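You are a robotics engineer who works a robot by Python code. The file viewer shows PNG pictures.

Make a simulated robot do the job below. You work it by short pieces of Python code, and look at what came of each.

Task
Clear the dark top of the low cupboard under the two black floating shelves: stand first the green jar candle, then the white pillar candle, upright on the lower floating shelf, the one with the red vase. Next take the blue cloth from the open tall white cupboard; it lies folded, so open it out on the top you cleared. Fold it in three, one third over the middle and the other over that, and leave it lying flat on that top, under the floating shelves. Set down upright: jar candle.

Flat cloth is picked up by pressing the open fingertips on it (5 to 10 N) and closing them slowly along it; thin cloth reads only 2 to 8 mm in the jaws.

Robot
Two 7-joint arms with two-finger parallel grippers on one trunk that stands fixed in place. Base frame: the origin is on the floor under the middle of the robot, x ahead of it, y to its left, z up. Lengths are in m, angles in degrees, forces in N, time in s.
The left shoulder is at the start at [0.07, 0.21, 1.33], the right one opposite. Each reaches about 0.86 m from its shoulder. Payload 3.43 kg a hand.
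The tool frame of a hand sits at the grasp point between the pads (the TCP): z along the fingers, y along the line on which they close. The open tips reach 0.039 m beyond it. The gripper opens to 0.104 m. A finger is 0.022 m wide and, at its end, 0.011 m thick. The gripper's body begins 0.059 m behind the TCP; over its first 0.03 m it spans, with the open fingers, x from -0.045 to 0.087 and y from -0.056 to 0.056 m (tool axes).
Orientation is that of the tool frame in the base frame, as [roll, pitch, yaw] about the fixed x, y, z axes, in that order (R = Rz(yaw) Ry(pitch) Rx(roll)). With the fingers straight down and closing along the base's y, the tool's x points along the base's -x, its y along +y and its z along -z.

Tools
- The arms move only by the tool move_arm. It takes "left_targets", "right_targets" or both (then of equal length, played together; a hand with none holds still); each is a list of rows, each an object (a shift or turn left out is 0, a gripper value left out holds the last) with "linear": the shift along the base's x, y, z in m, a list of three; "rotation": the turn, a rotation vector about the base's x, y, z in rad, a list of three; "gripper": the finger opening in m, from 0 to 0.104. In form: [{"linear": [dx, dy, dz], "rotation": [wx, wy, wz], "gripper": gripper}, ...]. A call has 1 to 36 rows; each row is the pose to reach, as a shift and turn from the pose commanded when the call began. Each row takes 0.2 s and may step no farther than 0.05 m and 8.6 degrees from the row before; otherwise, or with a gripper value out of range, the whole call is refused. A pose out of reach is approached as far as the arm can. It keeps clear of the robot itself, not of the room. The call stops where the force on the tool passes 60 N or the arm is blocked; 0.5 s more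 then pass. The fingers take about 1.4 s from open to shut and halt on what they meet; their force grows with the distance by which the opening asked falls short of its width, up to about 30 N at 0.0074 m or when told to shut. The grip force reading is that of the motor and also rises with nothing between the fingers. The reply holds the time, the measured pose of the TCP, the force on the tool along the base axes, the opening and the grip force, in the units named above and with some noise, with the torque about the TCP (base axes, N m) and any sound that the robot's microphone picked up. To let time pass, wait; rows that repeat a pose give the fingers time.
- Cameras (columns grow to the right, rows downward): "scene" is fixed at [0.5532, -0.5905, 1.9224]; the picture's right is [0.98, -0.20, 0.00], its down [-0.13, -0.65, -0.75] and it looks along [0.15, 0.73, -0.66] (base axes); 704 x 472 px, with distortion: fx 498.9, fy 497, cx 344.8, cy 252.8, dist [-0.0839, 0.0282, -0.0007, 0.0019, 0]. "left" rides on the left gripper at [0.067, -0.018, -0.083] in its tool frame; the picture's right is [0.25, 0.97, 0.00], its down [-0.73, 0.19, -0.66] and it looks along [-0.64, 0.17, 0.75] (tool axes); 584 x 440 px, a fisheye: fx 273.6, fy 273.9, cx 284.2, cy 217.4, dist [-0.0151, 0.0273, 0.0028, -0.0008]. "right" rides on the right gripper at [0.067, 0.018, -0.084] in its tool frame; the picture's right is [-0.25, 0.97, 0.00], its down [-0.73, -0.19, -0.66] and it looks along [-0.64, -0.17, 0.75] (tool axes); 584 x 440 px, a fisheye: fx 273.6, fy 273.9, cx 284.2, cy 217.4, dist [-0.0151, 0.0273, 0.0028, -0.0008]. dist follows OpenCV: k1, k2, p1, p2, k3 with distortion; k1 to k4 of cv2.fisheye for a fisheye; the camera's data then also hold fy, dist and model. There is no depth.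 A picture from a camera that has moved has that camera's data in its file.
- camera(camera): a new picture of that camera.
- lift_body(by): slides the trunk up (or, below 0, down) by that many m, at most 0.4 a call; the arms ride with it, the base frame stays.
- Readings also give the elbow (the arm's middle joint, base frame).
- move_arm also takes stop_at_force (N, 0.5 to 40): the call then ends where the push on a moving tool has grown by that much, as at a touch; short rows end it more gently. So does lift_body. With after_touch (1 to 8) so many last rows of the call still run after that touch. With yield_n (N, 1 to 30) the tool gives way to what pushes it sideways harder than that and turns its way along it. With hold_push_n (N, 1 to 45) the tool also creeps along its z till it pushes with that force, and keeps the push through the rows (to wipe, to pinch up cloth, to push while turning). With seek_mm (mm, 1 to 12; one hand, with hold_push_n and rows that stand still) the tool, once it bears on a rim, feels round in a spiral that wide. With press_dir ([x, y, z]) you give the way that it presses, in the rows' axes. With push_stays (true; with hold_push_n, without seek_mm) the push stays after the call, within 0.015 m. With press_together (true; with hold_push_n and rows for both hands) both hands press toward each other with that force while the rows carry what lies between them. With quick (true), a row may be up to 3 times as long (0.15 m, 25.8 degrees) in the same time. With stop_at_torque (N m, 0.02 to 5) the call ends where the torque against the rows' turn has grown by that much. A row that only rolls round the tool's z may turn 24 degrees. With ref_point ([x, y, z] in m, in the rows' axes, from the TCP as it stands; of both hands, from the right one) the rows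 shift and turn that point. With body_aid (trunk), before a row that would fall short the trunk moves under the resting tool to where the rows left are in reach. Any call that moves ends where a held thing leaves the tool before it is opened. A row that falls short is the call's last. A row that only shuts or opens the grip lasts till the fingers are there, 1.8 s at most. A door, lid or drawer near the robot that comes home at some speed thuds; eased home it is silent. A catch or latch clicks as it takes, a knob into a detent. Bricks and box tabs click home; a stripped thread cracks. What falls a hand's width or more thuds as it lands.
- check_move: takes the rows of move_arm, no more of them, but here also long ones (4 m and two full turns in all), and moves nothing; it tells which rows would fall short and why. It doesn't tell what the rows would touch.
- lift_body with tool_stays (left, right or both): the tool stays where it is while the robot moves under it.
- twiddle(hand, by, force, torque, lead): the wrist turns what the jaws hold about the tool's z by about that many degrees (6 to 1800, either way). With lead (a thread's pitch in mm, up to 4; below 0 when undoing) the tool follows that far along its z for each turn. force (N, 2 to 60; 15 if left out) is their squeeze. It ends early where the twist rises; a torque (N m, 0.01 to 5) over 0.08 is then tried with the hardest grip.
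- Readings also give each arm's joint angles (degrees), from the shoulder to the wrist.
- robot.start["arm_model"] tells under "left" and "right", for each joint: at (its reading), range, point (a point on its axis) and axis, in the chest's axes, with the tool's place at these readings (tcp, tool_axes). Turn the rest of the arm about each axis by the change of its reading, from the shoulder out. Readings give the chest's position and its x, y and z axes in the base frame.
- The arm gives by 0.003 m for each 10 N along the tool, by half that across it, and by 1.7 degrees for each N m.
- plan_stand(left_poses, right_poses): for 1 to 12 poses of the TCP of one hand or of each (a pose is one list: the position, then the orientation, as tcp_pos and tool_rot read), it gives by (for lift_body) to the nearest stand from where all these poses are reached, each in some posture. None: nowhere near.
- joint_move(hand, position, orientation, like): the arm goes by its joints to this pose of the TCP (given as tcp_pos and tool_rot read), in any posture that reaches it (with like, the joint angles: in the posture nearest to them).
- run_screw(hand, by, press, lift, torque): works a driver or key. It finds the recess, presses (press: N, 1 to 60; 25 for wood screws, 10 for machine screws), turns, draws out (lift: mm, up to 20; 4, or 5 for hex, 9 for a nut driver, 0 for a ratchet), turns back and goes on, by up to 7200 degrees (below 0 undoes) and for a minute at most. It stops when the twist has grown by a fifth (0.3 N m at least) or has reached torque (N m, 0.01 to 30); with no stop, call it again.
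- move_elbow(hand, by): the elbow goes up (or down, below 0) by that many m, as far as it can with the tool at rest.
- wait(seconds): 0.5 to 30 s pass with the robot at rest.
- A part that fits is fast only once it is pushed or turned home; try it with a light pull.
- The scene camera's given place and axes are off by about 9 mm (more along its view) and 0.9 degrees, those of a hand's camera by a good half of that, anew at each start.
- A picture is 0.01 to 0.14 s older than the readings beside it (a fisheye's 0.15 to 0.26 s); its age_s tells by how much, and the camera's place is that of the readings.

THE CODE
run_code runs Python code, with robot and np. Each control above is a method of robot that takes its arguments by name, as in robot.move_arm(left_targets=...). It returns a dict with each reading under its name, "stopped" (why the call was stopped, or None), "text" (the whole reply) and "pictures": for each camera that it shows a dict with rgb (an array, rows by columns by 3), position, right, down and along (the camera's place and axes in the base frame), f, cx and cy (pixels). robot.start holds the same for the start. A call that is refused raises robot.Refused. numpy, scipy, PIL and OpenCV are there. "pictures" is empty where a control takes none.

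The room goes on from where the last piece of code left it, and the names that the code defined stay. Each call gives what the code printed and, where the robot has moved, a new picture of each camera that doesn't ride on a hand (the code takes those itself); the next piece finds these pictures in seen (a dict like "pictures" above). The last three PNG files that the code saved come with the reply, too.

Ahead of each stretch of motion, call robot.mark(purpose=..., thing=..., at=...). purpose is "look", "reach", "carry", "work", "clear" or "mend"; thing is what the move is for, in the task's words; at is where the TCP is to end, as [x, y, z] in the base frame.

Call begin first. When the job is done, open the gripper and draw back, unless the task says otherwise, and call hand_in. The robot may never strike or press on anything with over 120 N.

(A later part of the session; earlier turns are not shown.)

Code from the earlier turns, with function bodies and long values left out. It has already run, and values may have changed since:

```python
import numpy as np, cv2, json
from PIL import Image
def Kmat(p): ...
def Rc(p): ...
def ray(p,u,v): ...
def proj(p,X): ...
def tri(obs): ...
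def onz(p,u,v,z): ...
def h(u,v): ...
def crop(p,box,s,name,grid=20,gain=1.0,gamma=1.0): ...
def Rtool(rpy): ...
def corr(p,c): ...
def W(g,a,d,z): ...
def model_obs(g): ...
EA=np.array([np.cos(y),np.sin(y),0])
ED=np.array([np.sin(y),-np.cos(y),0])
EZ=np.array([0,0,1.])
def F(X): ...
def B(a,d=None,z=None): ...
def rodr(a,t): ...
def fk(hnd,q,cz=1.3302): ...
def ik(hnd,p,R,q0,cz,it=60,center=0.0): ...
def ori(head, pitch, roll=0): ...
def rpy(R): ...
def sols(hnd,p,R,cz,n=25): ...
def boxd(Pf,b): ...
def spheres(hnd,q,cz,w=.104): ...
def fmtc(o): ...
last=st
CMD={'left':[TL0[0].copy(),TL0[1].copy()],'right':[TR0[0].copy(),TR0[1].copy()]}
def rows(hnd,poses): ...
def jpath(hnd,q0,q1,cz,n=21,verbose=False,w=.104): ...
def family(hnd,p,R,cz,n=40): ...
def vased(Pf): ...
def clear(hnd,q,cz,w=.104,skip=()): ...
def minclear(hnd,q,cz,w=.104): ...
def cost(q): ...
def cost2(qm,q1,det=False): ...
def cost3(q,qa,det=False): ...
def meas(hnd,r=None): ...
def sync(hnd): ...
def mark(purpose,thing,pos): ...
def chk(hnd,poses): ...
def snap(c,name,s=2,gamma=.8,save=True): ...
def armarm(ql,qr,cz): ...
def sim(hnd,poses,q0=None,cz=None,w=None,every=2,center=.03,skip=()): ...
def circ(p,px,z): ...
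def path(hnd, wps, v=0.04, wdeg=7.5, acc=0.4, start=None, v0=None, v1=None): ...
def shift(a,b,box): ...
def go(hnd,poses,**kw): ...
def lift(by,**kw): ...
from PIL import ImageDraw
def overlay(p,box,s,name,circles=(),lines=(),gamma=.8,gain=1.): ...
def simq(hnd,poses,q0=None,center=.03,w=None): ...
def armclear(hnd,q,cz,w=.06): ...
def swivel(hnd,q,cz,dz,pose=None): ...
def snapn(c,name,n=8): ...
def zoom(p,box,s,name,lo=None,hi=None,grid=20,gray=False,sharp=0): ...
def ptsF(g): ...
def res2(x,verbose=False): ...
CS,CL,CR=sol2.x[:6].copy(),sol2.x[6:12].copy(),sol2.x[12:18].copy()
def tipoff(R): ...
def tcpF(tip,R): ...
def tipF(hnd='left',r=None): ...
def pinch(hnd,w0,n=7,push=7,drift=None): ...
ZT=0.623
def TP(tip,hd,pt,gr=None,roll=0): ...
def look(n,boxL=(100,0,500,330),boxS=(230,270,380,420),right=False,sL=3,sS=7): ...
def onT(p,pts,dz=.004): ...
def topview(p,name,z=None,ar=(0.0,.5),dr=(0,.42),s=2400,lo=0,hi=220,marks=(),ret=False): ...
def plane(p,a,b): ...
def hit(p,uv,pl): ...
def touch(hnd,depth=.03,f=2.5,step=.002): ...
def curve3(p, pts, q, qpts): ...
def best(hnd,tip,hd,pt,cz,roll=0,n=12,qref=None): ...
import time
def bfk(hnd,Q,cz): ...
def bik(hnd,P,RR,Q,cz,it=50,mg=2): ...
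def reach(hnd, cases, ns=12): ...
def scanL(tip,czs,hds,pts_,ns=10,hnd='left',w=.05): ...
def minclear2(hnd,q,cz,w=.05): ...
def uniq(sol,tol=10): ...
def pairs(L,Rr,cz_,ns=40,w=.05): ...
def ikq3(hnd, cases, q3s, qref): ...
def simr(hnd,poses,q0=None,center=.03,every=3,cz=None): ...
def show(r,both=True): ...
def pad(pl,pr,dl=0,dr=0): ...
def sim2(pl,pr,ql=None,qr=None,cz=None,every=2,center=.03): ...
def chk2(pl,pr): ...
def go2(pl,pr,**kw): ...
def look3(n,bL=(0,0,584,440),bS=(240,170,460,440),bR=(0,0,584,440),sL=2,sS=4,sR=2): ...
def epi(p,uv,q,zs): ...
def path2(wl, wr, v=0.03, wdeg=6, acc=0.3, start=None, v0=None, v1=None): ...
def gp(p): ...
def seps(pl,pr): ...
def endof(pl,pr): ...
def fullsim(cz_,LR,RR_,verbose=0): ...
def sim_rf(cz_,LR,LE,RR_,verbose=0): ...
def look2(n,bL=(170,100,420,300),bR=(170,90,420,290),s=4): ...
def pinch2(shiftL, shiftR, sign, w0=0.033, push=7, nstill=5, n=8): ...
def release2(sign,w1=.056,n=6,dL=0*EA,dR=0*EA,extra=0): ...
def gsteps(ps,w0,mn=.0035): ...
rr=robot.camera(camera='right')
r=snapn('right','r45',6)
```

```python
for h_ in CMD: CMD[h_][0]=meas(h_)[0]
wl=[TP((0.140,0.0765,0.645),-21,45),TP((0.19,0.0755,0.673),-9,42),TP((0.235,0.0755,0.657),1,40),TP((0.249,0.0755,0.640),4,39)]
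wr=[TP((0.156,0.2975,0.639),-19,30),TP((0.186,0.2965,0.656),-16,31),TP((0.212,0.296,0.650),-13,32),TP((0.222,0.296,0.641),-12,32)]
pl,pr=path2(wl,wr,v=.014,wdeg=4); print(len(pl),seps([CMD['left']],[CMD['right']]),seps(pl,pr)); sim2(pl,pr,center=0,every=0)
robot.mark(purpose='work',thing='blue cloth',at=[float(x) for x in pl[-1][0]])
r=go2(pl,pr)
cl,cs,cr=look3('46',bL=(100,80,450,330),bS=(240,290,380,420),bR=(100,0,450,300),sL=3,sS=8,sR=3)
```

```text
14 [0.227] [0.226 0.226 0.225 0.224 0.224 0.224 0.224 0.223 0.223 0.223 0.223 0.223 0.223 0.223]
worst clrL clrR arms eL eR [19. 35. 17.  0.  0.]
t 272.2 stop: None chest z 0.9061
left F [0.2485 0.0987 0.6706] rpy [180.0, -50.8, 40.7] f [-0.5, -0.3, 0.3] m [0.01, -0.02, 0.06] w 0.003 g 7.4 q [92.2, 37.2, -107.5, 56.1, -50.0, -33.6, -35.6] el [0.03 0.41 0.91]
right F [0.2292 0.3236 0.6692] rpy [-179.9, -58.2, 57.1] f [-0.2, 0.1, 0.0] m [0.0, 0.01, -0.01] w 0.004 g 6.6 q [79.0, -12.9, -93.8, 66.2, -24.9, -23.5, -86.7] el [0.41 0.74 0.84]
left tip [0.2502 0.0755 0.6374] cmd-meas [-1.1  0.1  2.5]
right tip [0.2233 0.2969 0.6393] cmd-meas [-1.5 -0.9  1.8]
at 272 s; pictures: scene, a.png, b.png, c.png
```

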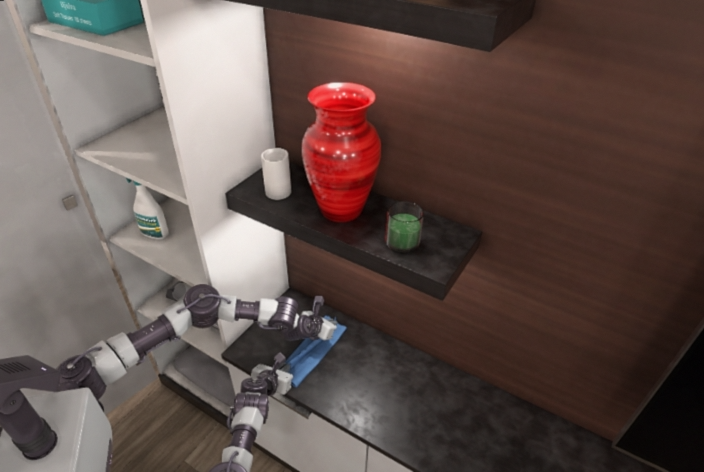

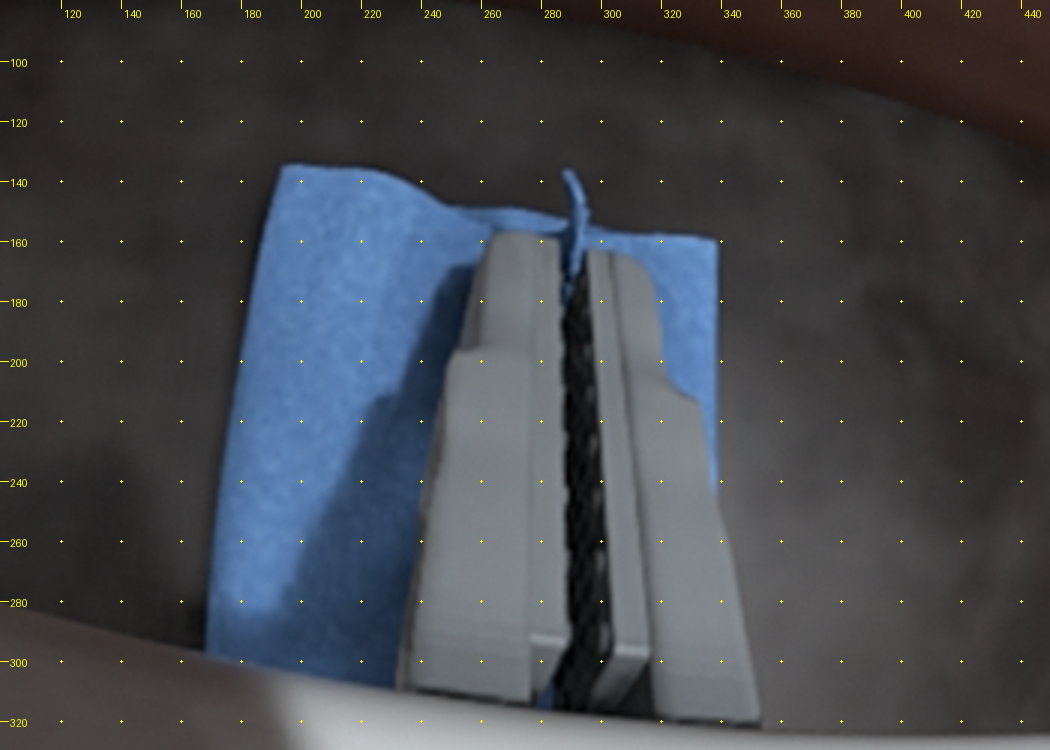

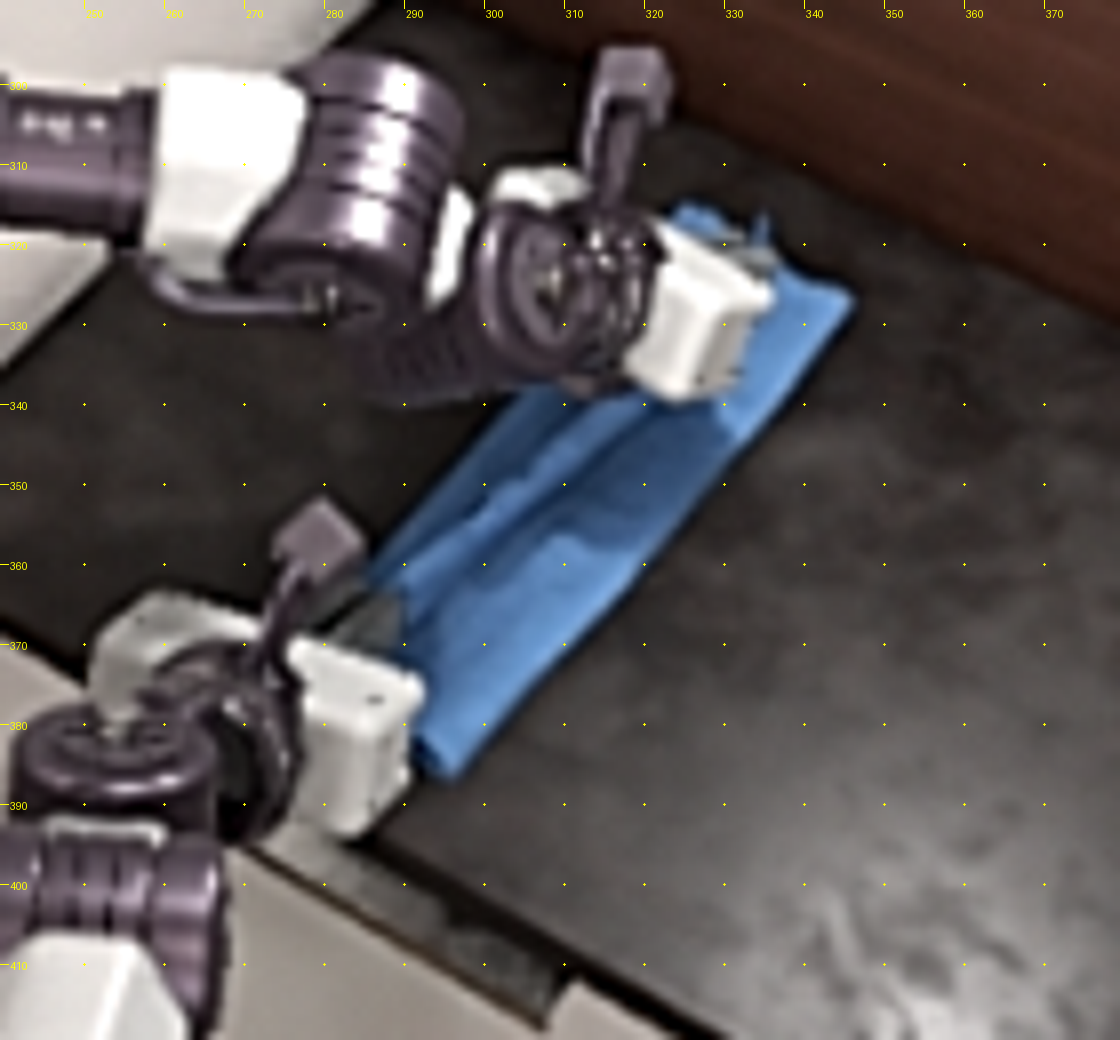

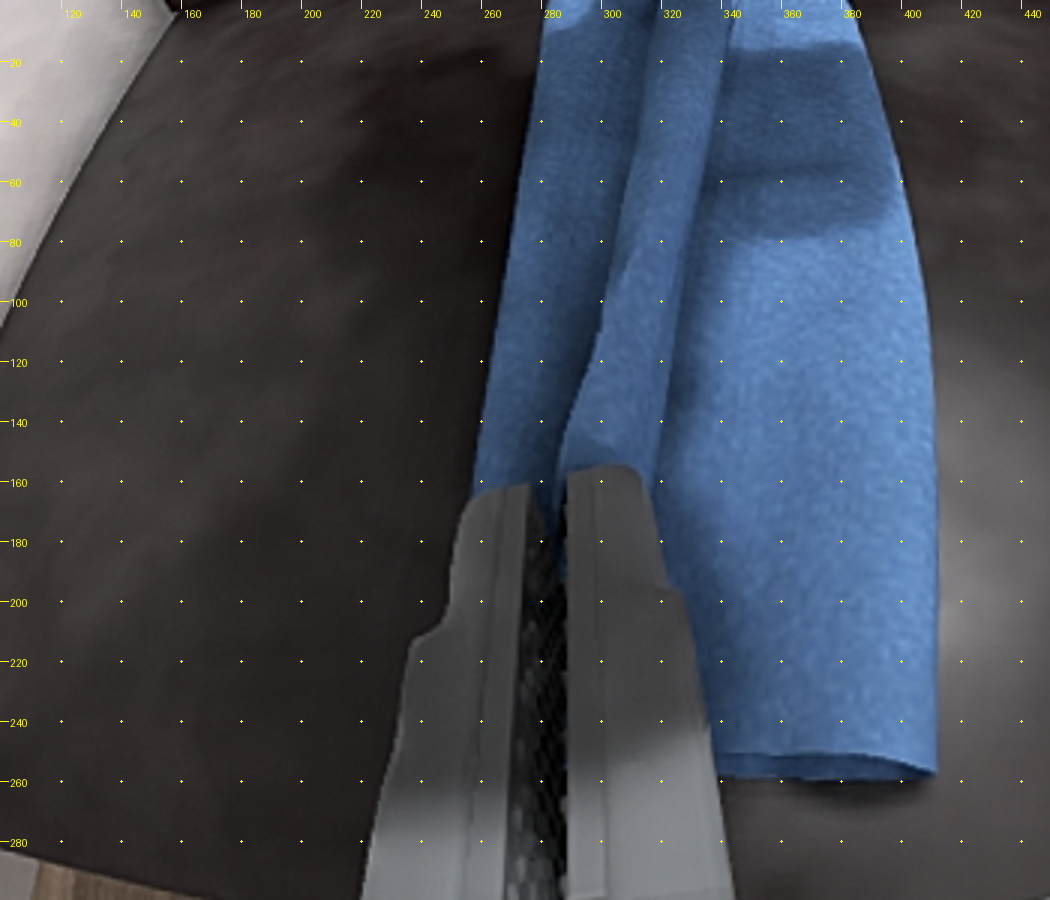

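```python
print('left fold near',onT(cr,[(257,162),(267,100),(281,5)],.009).tolist(),'far',onT(cl,[(194,134),(180,200),(168,296)],.009).tolist())
print('right fold near',onT(cr,[(412,257),(412,150),(400,60),(383,3)],.008).tolist(),'far',onT(cl,[(339,160),(339,240)],.008).tolist())
print('hem edge',onT(cr,[(285,160),(300,112),(310,55),(318,3)],.028).tolist(),'hem crease',onT(cr,[(317,158),(326,100),(342,5)],.02).tolist())
topview(cr,'a.png',z=ZT+.015,ar=(.15,.31),dr=(.1,.37),s=4000,lo=10,hi=190)
s=snapn('scene','sc46',12); cs=corr(s,CS); zoom(s,(275,330,345,395),14,'b.png',grid=10,sharp=1.2,lo=20,hi=200)
```

```text
left fold near [[0.201, 0.285], [0.201, 0.238], [0.199, 0.113]] far [[0.198, 0.051], [0.197, 0.091], [0.196, 0.142]]
right fold near [[0.286, 0.337], [0.29, 0.277], [0.293, 0.202], [0.292, 0.12]] far [[0.285, 0.054], [0.288, 0.103]]
hem edge [[0.222, 0.294], [0.228, 0.265], [0.232, 0.218], [0.237, 0.151]] hem crease [[0.237, 0.289], [0.241, 0.251], [0.255, 0.144]]
at 272 s; pictures: a.png, b.png
```

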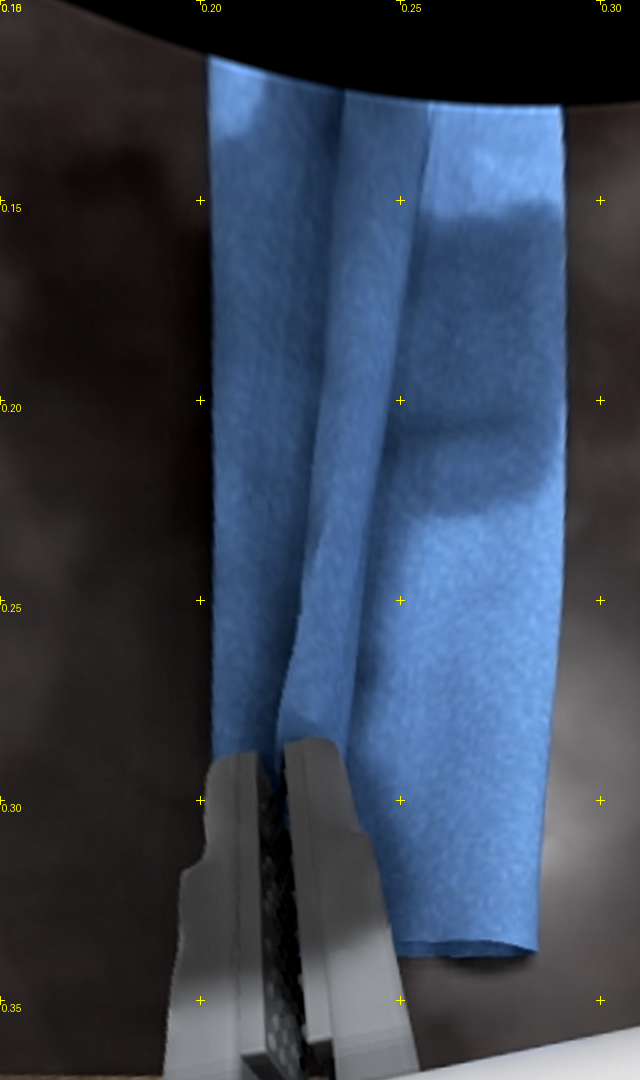

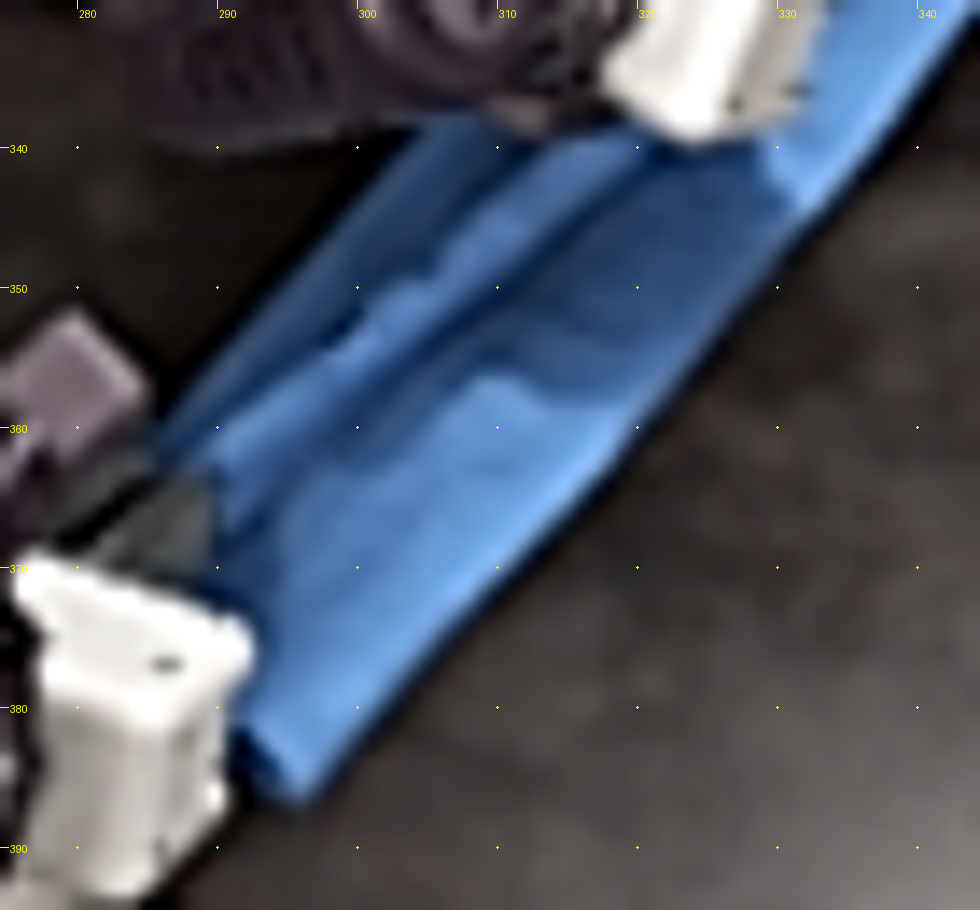

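```python
for h_ in CMD: CMD[h_][0]=meas(h_)[0]
pl,pr=release2(+1,dL=EZ*.001,dR=EZ*.000,extra=.000); sim2(pl,pr,center=0,every=0)
pl.append(pl[-1]); pr.append(pr[-1])
robot.mark(purpose='clear',thing='blue cloth',at=[float(x) for x in pl[-1][0]])
r=go2(pl,pr)
cl,cs,cr=look3('47',bL=(100,80,450,330),bS=(240,290,380,420),bR=(130,0,430,300),sL=3,sS=8,sR=4)
for hnd in('left','right'):
    t,R=meas(hnd); y=R[:,1]*np.sign(R[:,1]@EA); print(hnd,[F(t+R@[-.0105,0,.032]+s_*y*last[hnd+'_width']/2).round(4).tolist() for s_ in(-1,1)])
```

```text
worst clrL clrR arms eL eR [24. 55. 12.  0.  0.]
t 273.9 stop: None chest z 0.9061
left F [0.2769 0.1008 0.6713] rpy [-180.0, -50.9, 40.8] f [0.1, -0.9, -0.6] m [0.02, -0.02, 0.0] w 0.0556 g 0.1 q [91.3, 32.3, -106.7, 49.9, -50.2, -32.5, -36.3] el [0.06 0.42 0.9 ]
right F [0.2558 0.3181 0.6662] rpy [-179.4, -58.4, 56.4] f [-0.3, -0.5, 0.3] m [0.0, 0.0, -0.03] w 0.0557 g 0.1 q [79.2, -11.4, -93.8, 63.8, -24.1, -20.0, -88.0] el [0.42 0.75 0.84]
left tip [0.2785 0.0776 0.6382] cmd-meas [-0.4 -0.2  0.3]
right tip [0.2499 0.2912 0.6364] cmd-meas [ 0.7 -0.3  3. ]
left [[0.2504, 0.0807, 0.643], [0.3059, 0.0846, 0.643]]
right [[0.2239, 0.3026, 0.6406], [0.2784, 0.291, 0.6403]]
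at 274 s; pictures: scene, a.png, b.png, c.png
```

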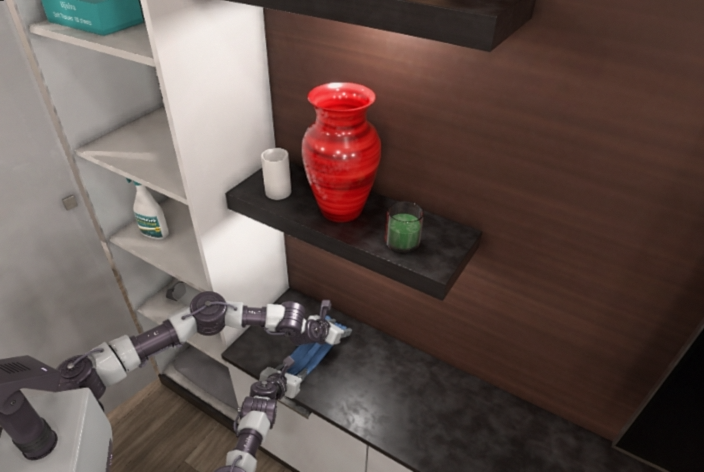

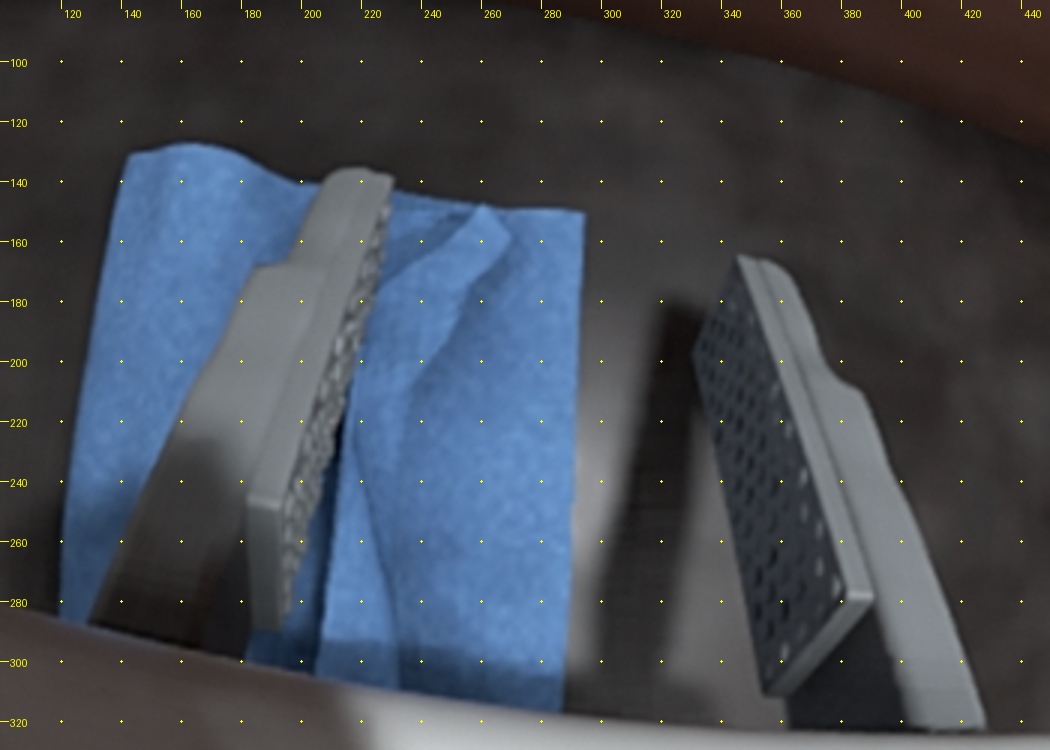

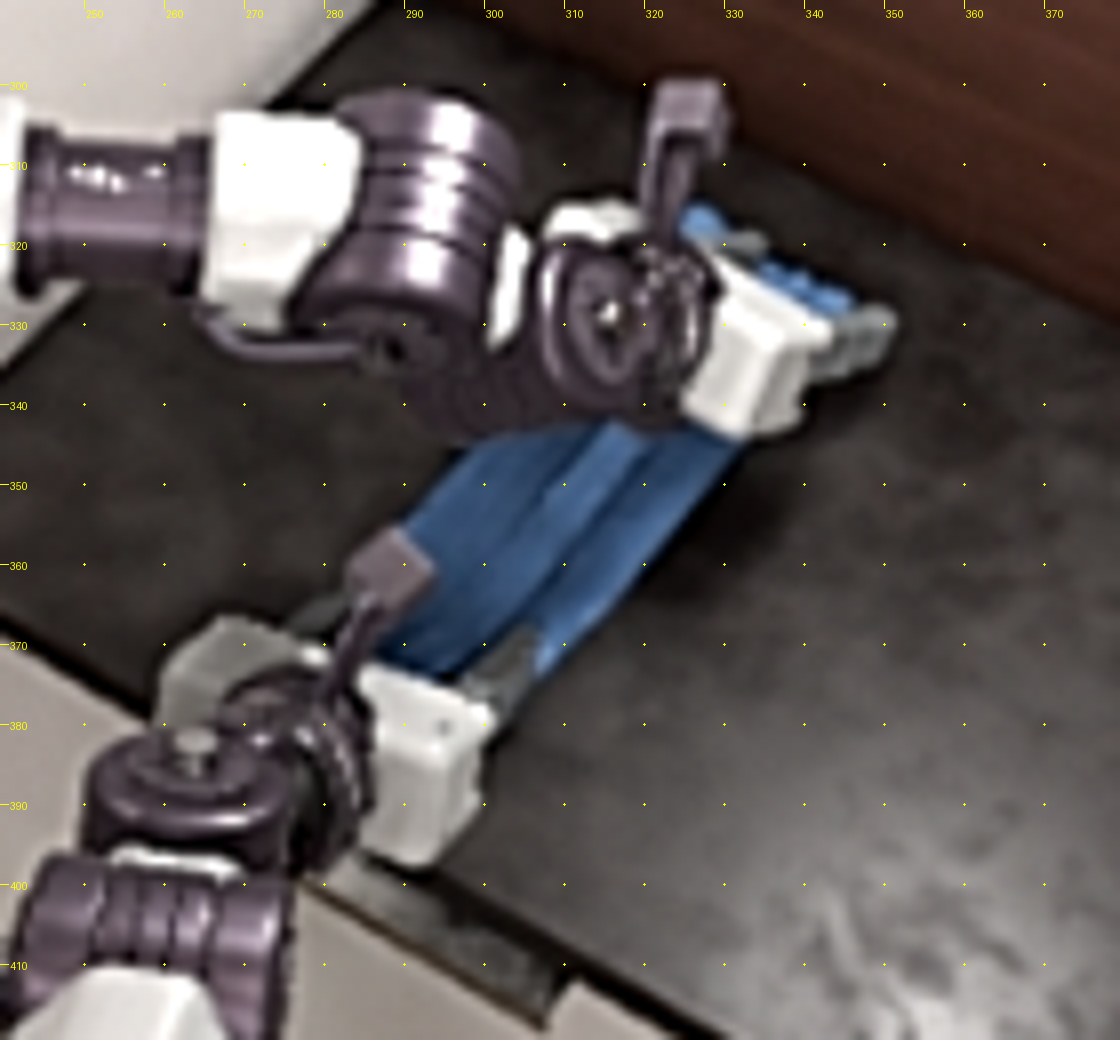

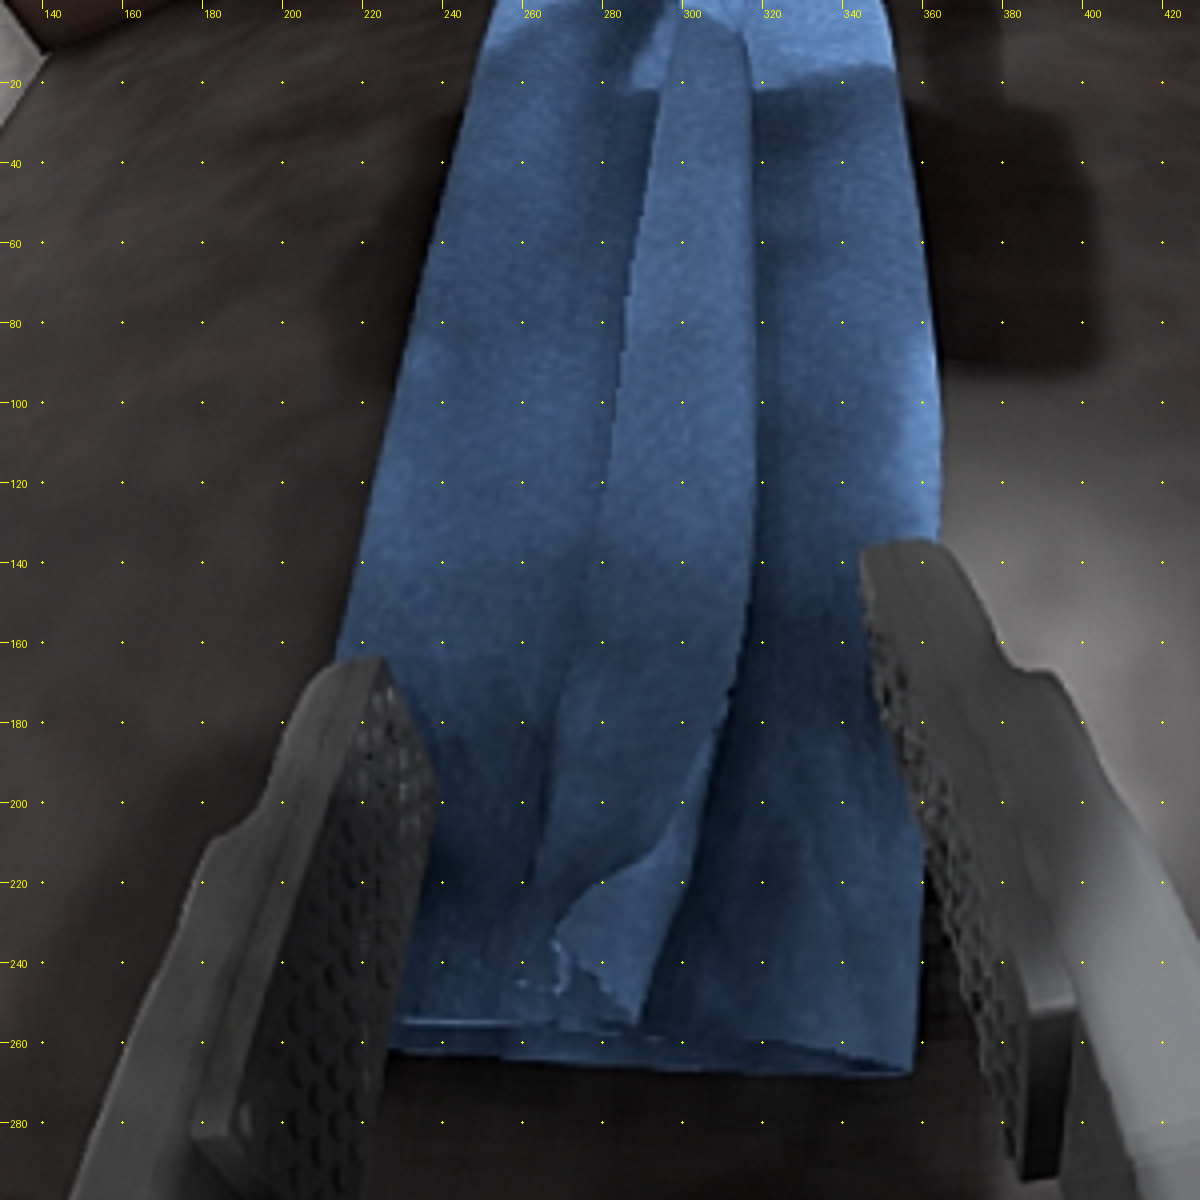

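```python
r=snapn('right','r47',16); cr=corr(r,CR); zoom(r,(225,110,345,280),7,'a.png',lo=25,hi=140,sharp=1.2,grid=10,gray=True)
topview(cr,'b.png',z=ZT+.018,ar=(.17,.31),dr=(.1,.37),s=4400,lo=10,hi=160)
c=snapn('left','c47',12); cl=corr(c,CL); topview(cl,'c.png',z=ZT+.018,ar=(.17,.31),dr=(.03,.17),s=6000,lo=10,hi=190)
```

```text
at 274 s; pictures: a.png, b.png, c.png
```

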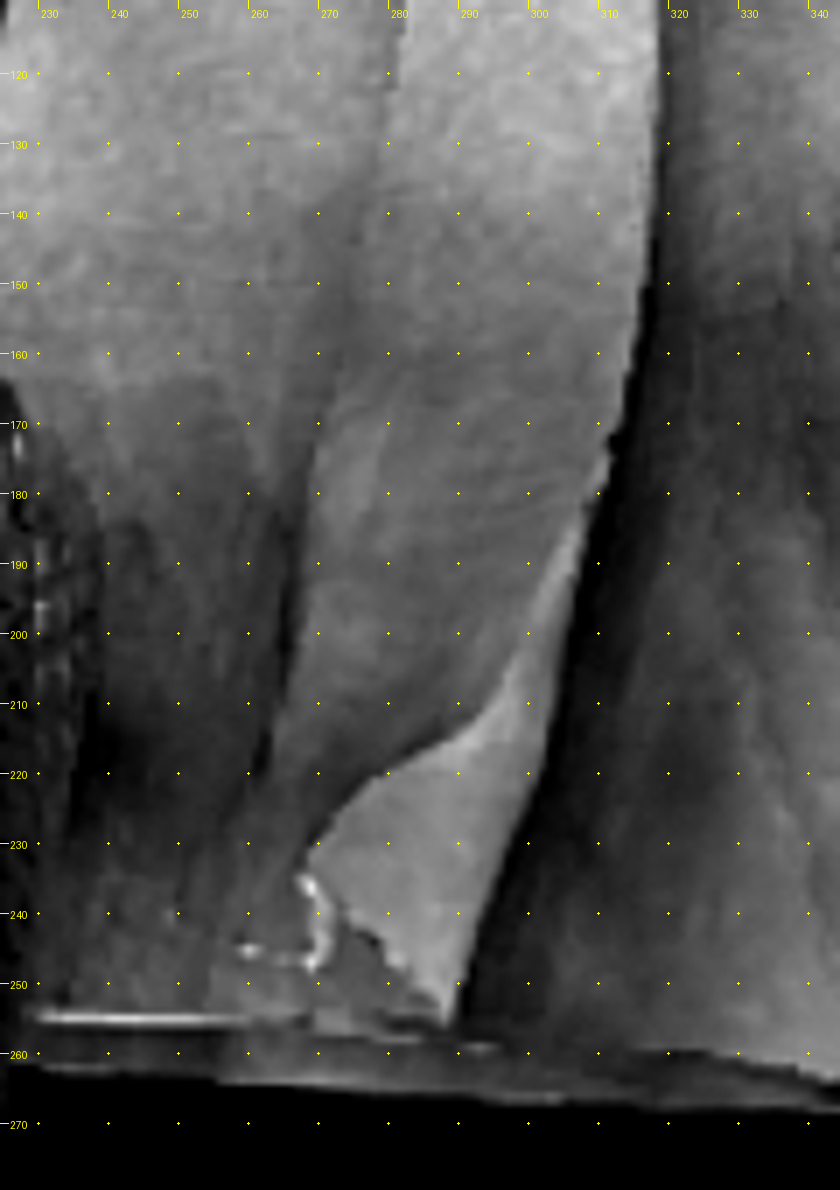

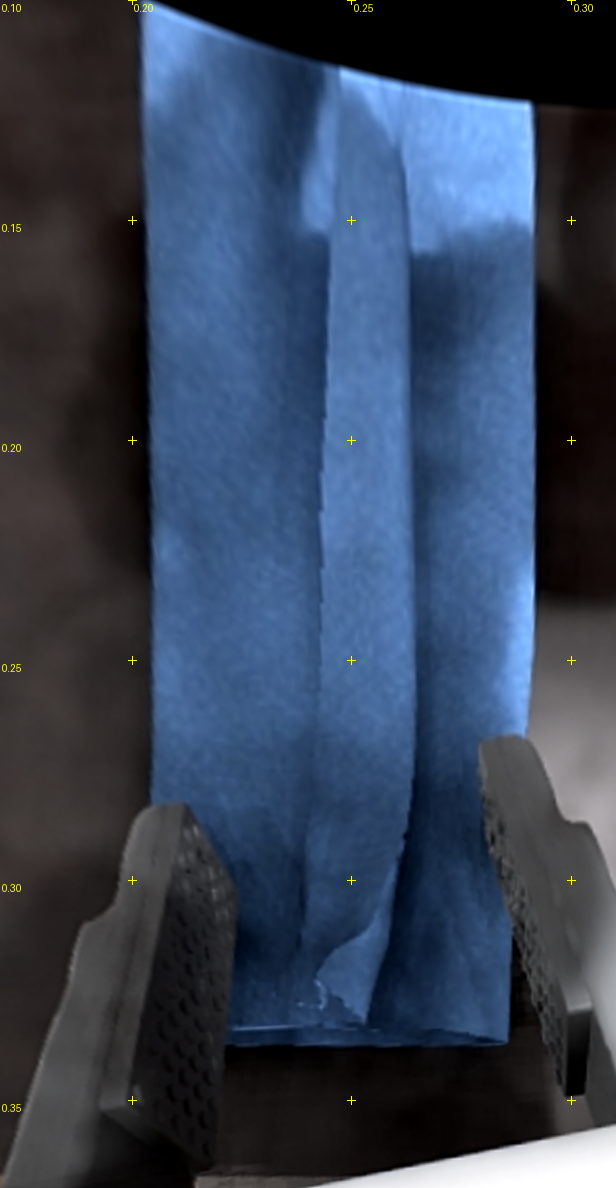

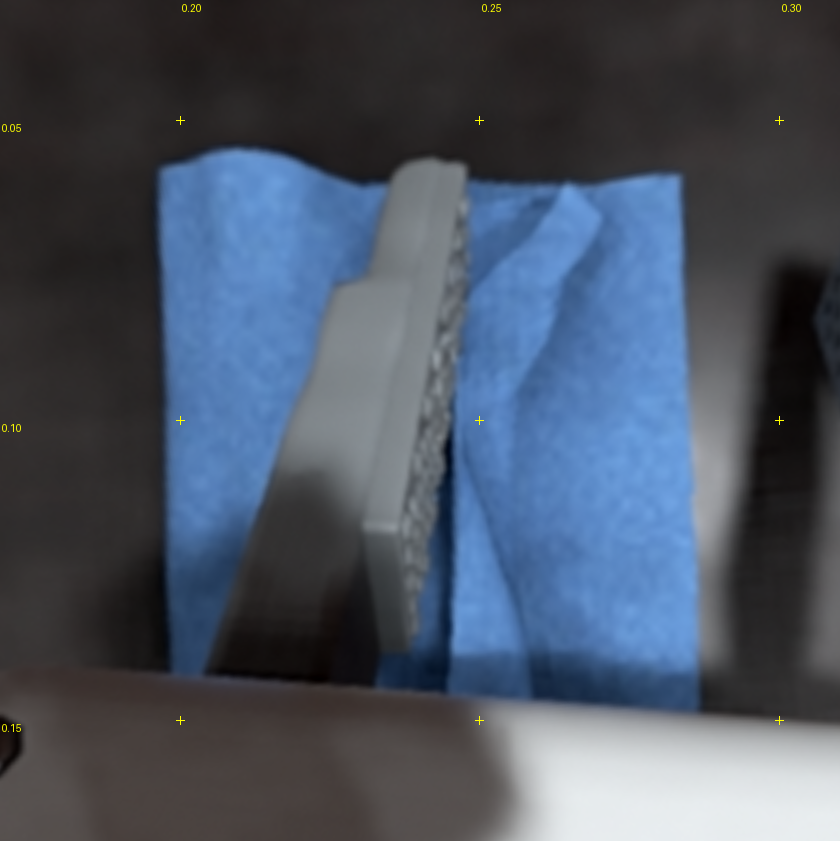

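```python
s=snapn('scene','sc47',20); cs=corr(s,CS); zoom(s,(282,335,334,385),20,'a.png',grid=5,sharp=1.5,lo=35,hi=165,gray=True)
for nm,uvs in(('left bd',[(295,15),(289,55),(284,95),(278,135),(270,175)]),('right bd',[(316,20),(318,60),(318,100),(317,140),(311,175),(301,220)])):
    print(nm)
    for uv in uvs: print(uv,[(z,F(onz(cr,*uv,z))[:2].round(3).tolist(),proj(cs,onz(cr,*uv,z))[0].round(1).tolist()) for z in(.638,.648,.658)])
im=Image.open('a.png').convert('RGB'); d=ImageDraw.Draw(im)
for uvs in([(295,15),(289,55),(284,95),(278,135),(270,175)],[(316,20),(318,60),(318,100),(317,140),(311,175),(301,220)]):
    for z,col in((.638,'red'),(.648,'green'),(.658,'cyan')):
        for uv in uvs:
            u,v=proj(cs,onz(cr,*uv,z))[0]; x,y=(u-282+.5)*20,(v-335+.5)*20; d.ellipse([x-3,y-3,x+3,y+3],fill=col)
im.save('b.png')
```

```text
left bd
(295, 15) [(0.638, [0.244, 0.137], [321.9, 337.3]), (0.648, [0.247, 0.154], [319.7, 339.0]), (0.658, [0.249, 0.17], [317.4, 340.8])]
(289, 55) [(0.638, [0.242, 0.193], [311.7, 348.4]), (0.648, [0.245, 0.205], [310.1, 349.4]), (0.658, [0.248, 0.217], [308.5, 350.4])]
(284, 95) [(0.638, [0.242, 0.233], [304.3, 356.7]), (0.648, [0.245, 0.242], [303.2, 357.1]), (0.658, [0.248, 0.251], [302.1, 357.6])]
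(278, 135) [(0.638, [0.241, 0.264], [298.2, 363.2]), (0.648, [0.244, 0.27], [297.5, 363.1]), (0.658, [0.247, 0.277], [296.8, 363.1])]
(270, 175) [(0.638, [0.239, 0.289], [292.7, 368.5]), (0.648, [0.242, 0.294], [292.4, 368.1]), (0.658, [0.245, 0.299], [292.1, 367.7])]
right bd
(316, 20) [(0.638, [0.261, 0.149], [324.3, 342.0]), (0.648, [0.263, 0.165], [321.9, 343.4]), (0.658, [0.264, 0.18], [319.4, 344.9])]
(318, 60) [(0.638, [0.263, 0.202], [315.5, 353.0]), (0.648, [0.265, 0.213], [313.6, 353.7]), (0.658, [0.266, 0.225], [311.7, 354.4])]
(318, 100) [(0.638, [0.264, 0.239], [308.7, 361.1]), (0.648, [0.265, 0.248], [307.3, 361.2]), (0.658, [0.266, 0.256], [305.8, 361.3])]
(317, 140) [(0.638, [0.263, 0.268], [303.1, 367.4]), (0.648, [0.265, 0.275], [302.1, 367.1]), (0.658, [0.266, 0.281], [301.1, 366.8])]
(311, 175) [(0.638, [0.261, 0.29], [298.4, 371.8]), (0.648, [0.263, 0.294], [297.7, 371.2]), (0.658, [0.264, 0.299], [297.0, 370.5])]
(301, 220) [(0.638, [0.257, 0.314], [292.6, 376.8]), (0.648, [0.259, 0.317], [292.3, 375.8]), (0.658, [0.261, 0.32], [292.0, 374.7])]
at 274 s; pictures: a.png, b.png
```

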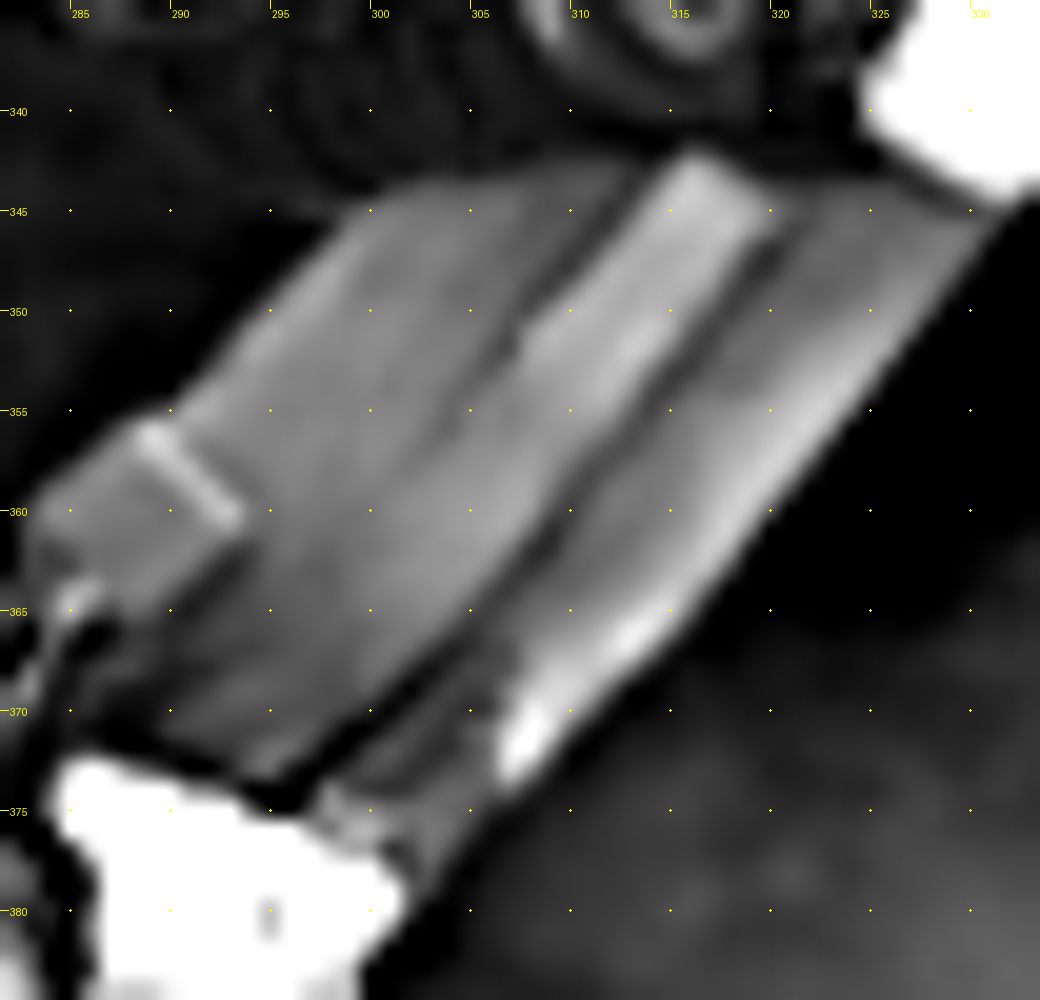

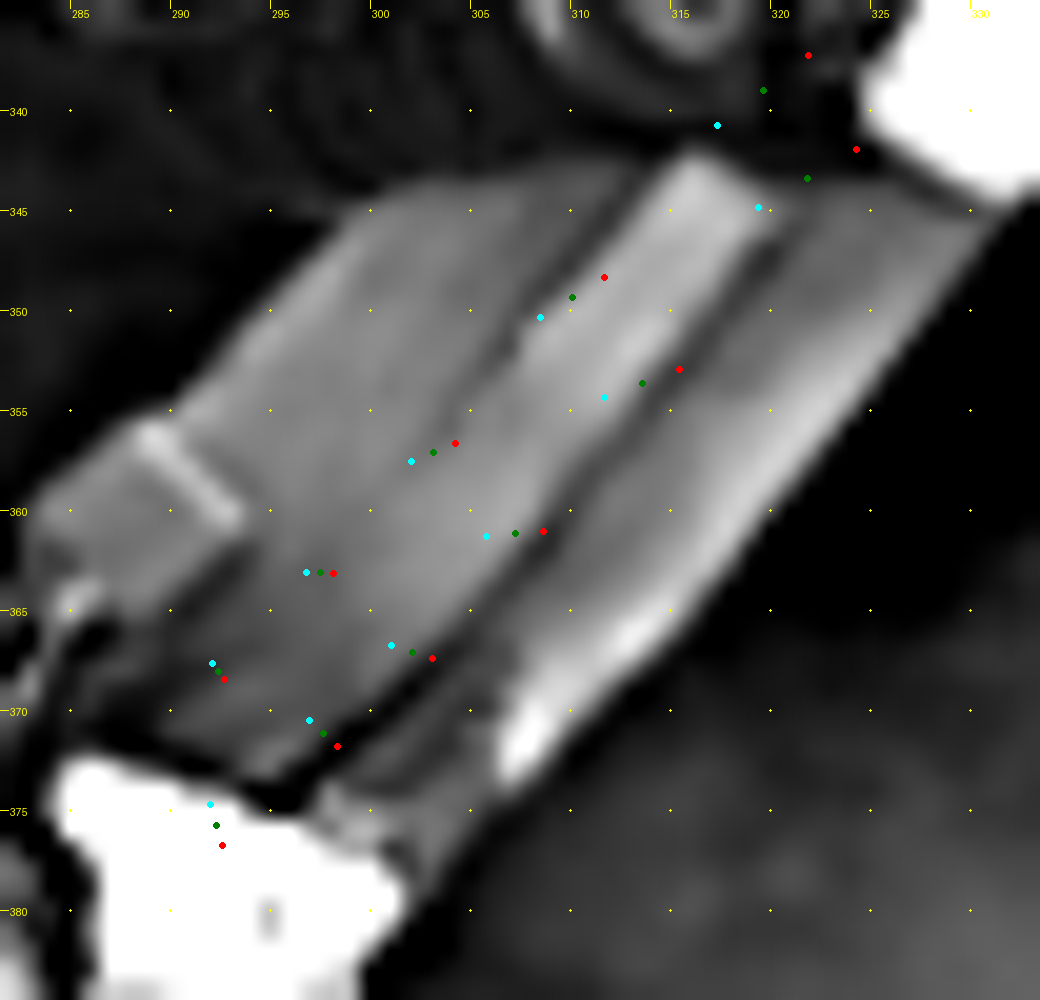

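```python
for h_ in CMD: CMD[h_][0]=meas(h_)[0]
wl=[TP((0.292,0.094,0.638),6,39),TP((0.327,0.10,0.635),11,38)]
wr=[TP((0.272,0.293,0.637),-11,32),TP((0.318,0.296,0.635),-9,32)]
pl,pr=path2(wl,wr,v=.008,wdeg=3); print(len(pl)); sim2(pl,pr,center=0,every=0)
robot.mark(purpose='work',thing='blue cloth',at=[float(x) for x in pl[-1][0]])
r=go2(pl,pr)
cl,cs,cr=look3('48',bL=(40,80,390,330),bS=(250,295,370,405),bR=(80,0,380,300),sL=3,sS=9,sR=4)
```

```text
12
worst clrL clrR arms eL eR [40. 52. 14.  0.  0.]
t 276.6 stop: None chest z 0.9055
left F [0.3226 0.1233 0.6666] rpy [179.9, -52.3, 34.3] f [0.6, -0.2, -0.3] m [-0.01, 0.01, 0.01] w 0.0556 g 0.0 q [90.8, 30.2, -107.2, 53.1, -46.6, -33.4, -38.3] el [0.07 0.42 0.9 ]
right F [0.3226 0.3217 0.6659] rpy [-179.6, -58.0, 53.5] f [0.7, -0.7, 0.0] m [-0.01, -0.02, 0.0] w 0.0557 g 0.1 q [79.9, -6.0, -93.5, 63.4, -24.1, -17.2, -88.7] el [0.45 0.76 0.84]
left tip [0.3271 0.0996 0.634 ] cmd-meas [-0.2  0.2  1.1]
right tip [0.3183 0.2949 0.6359] cmd-meas [-0.4  1.2 -0.9]
at 277 s; pictures: scene, a.png, b.png, c.png
```

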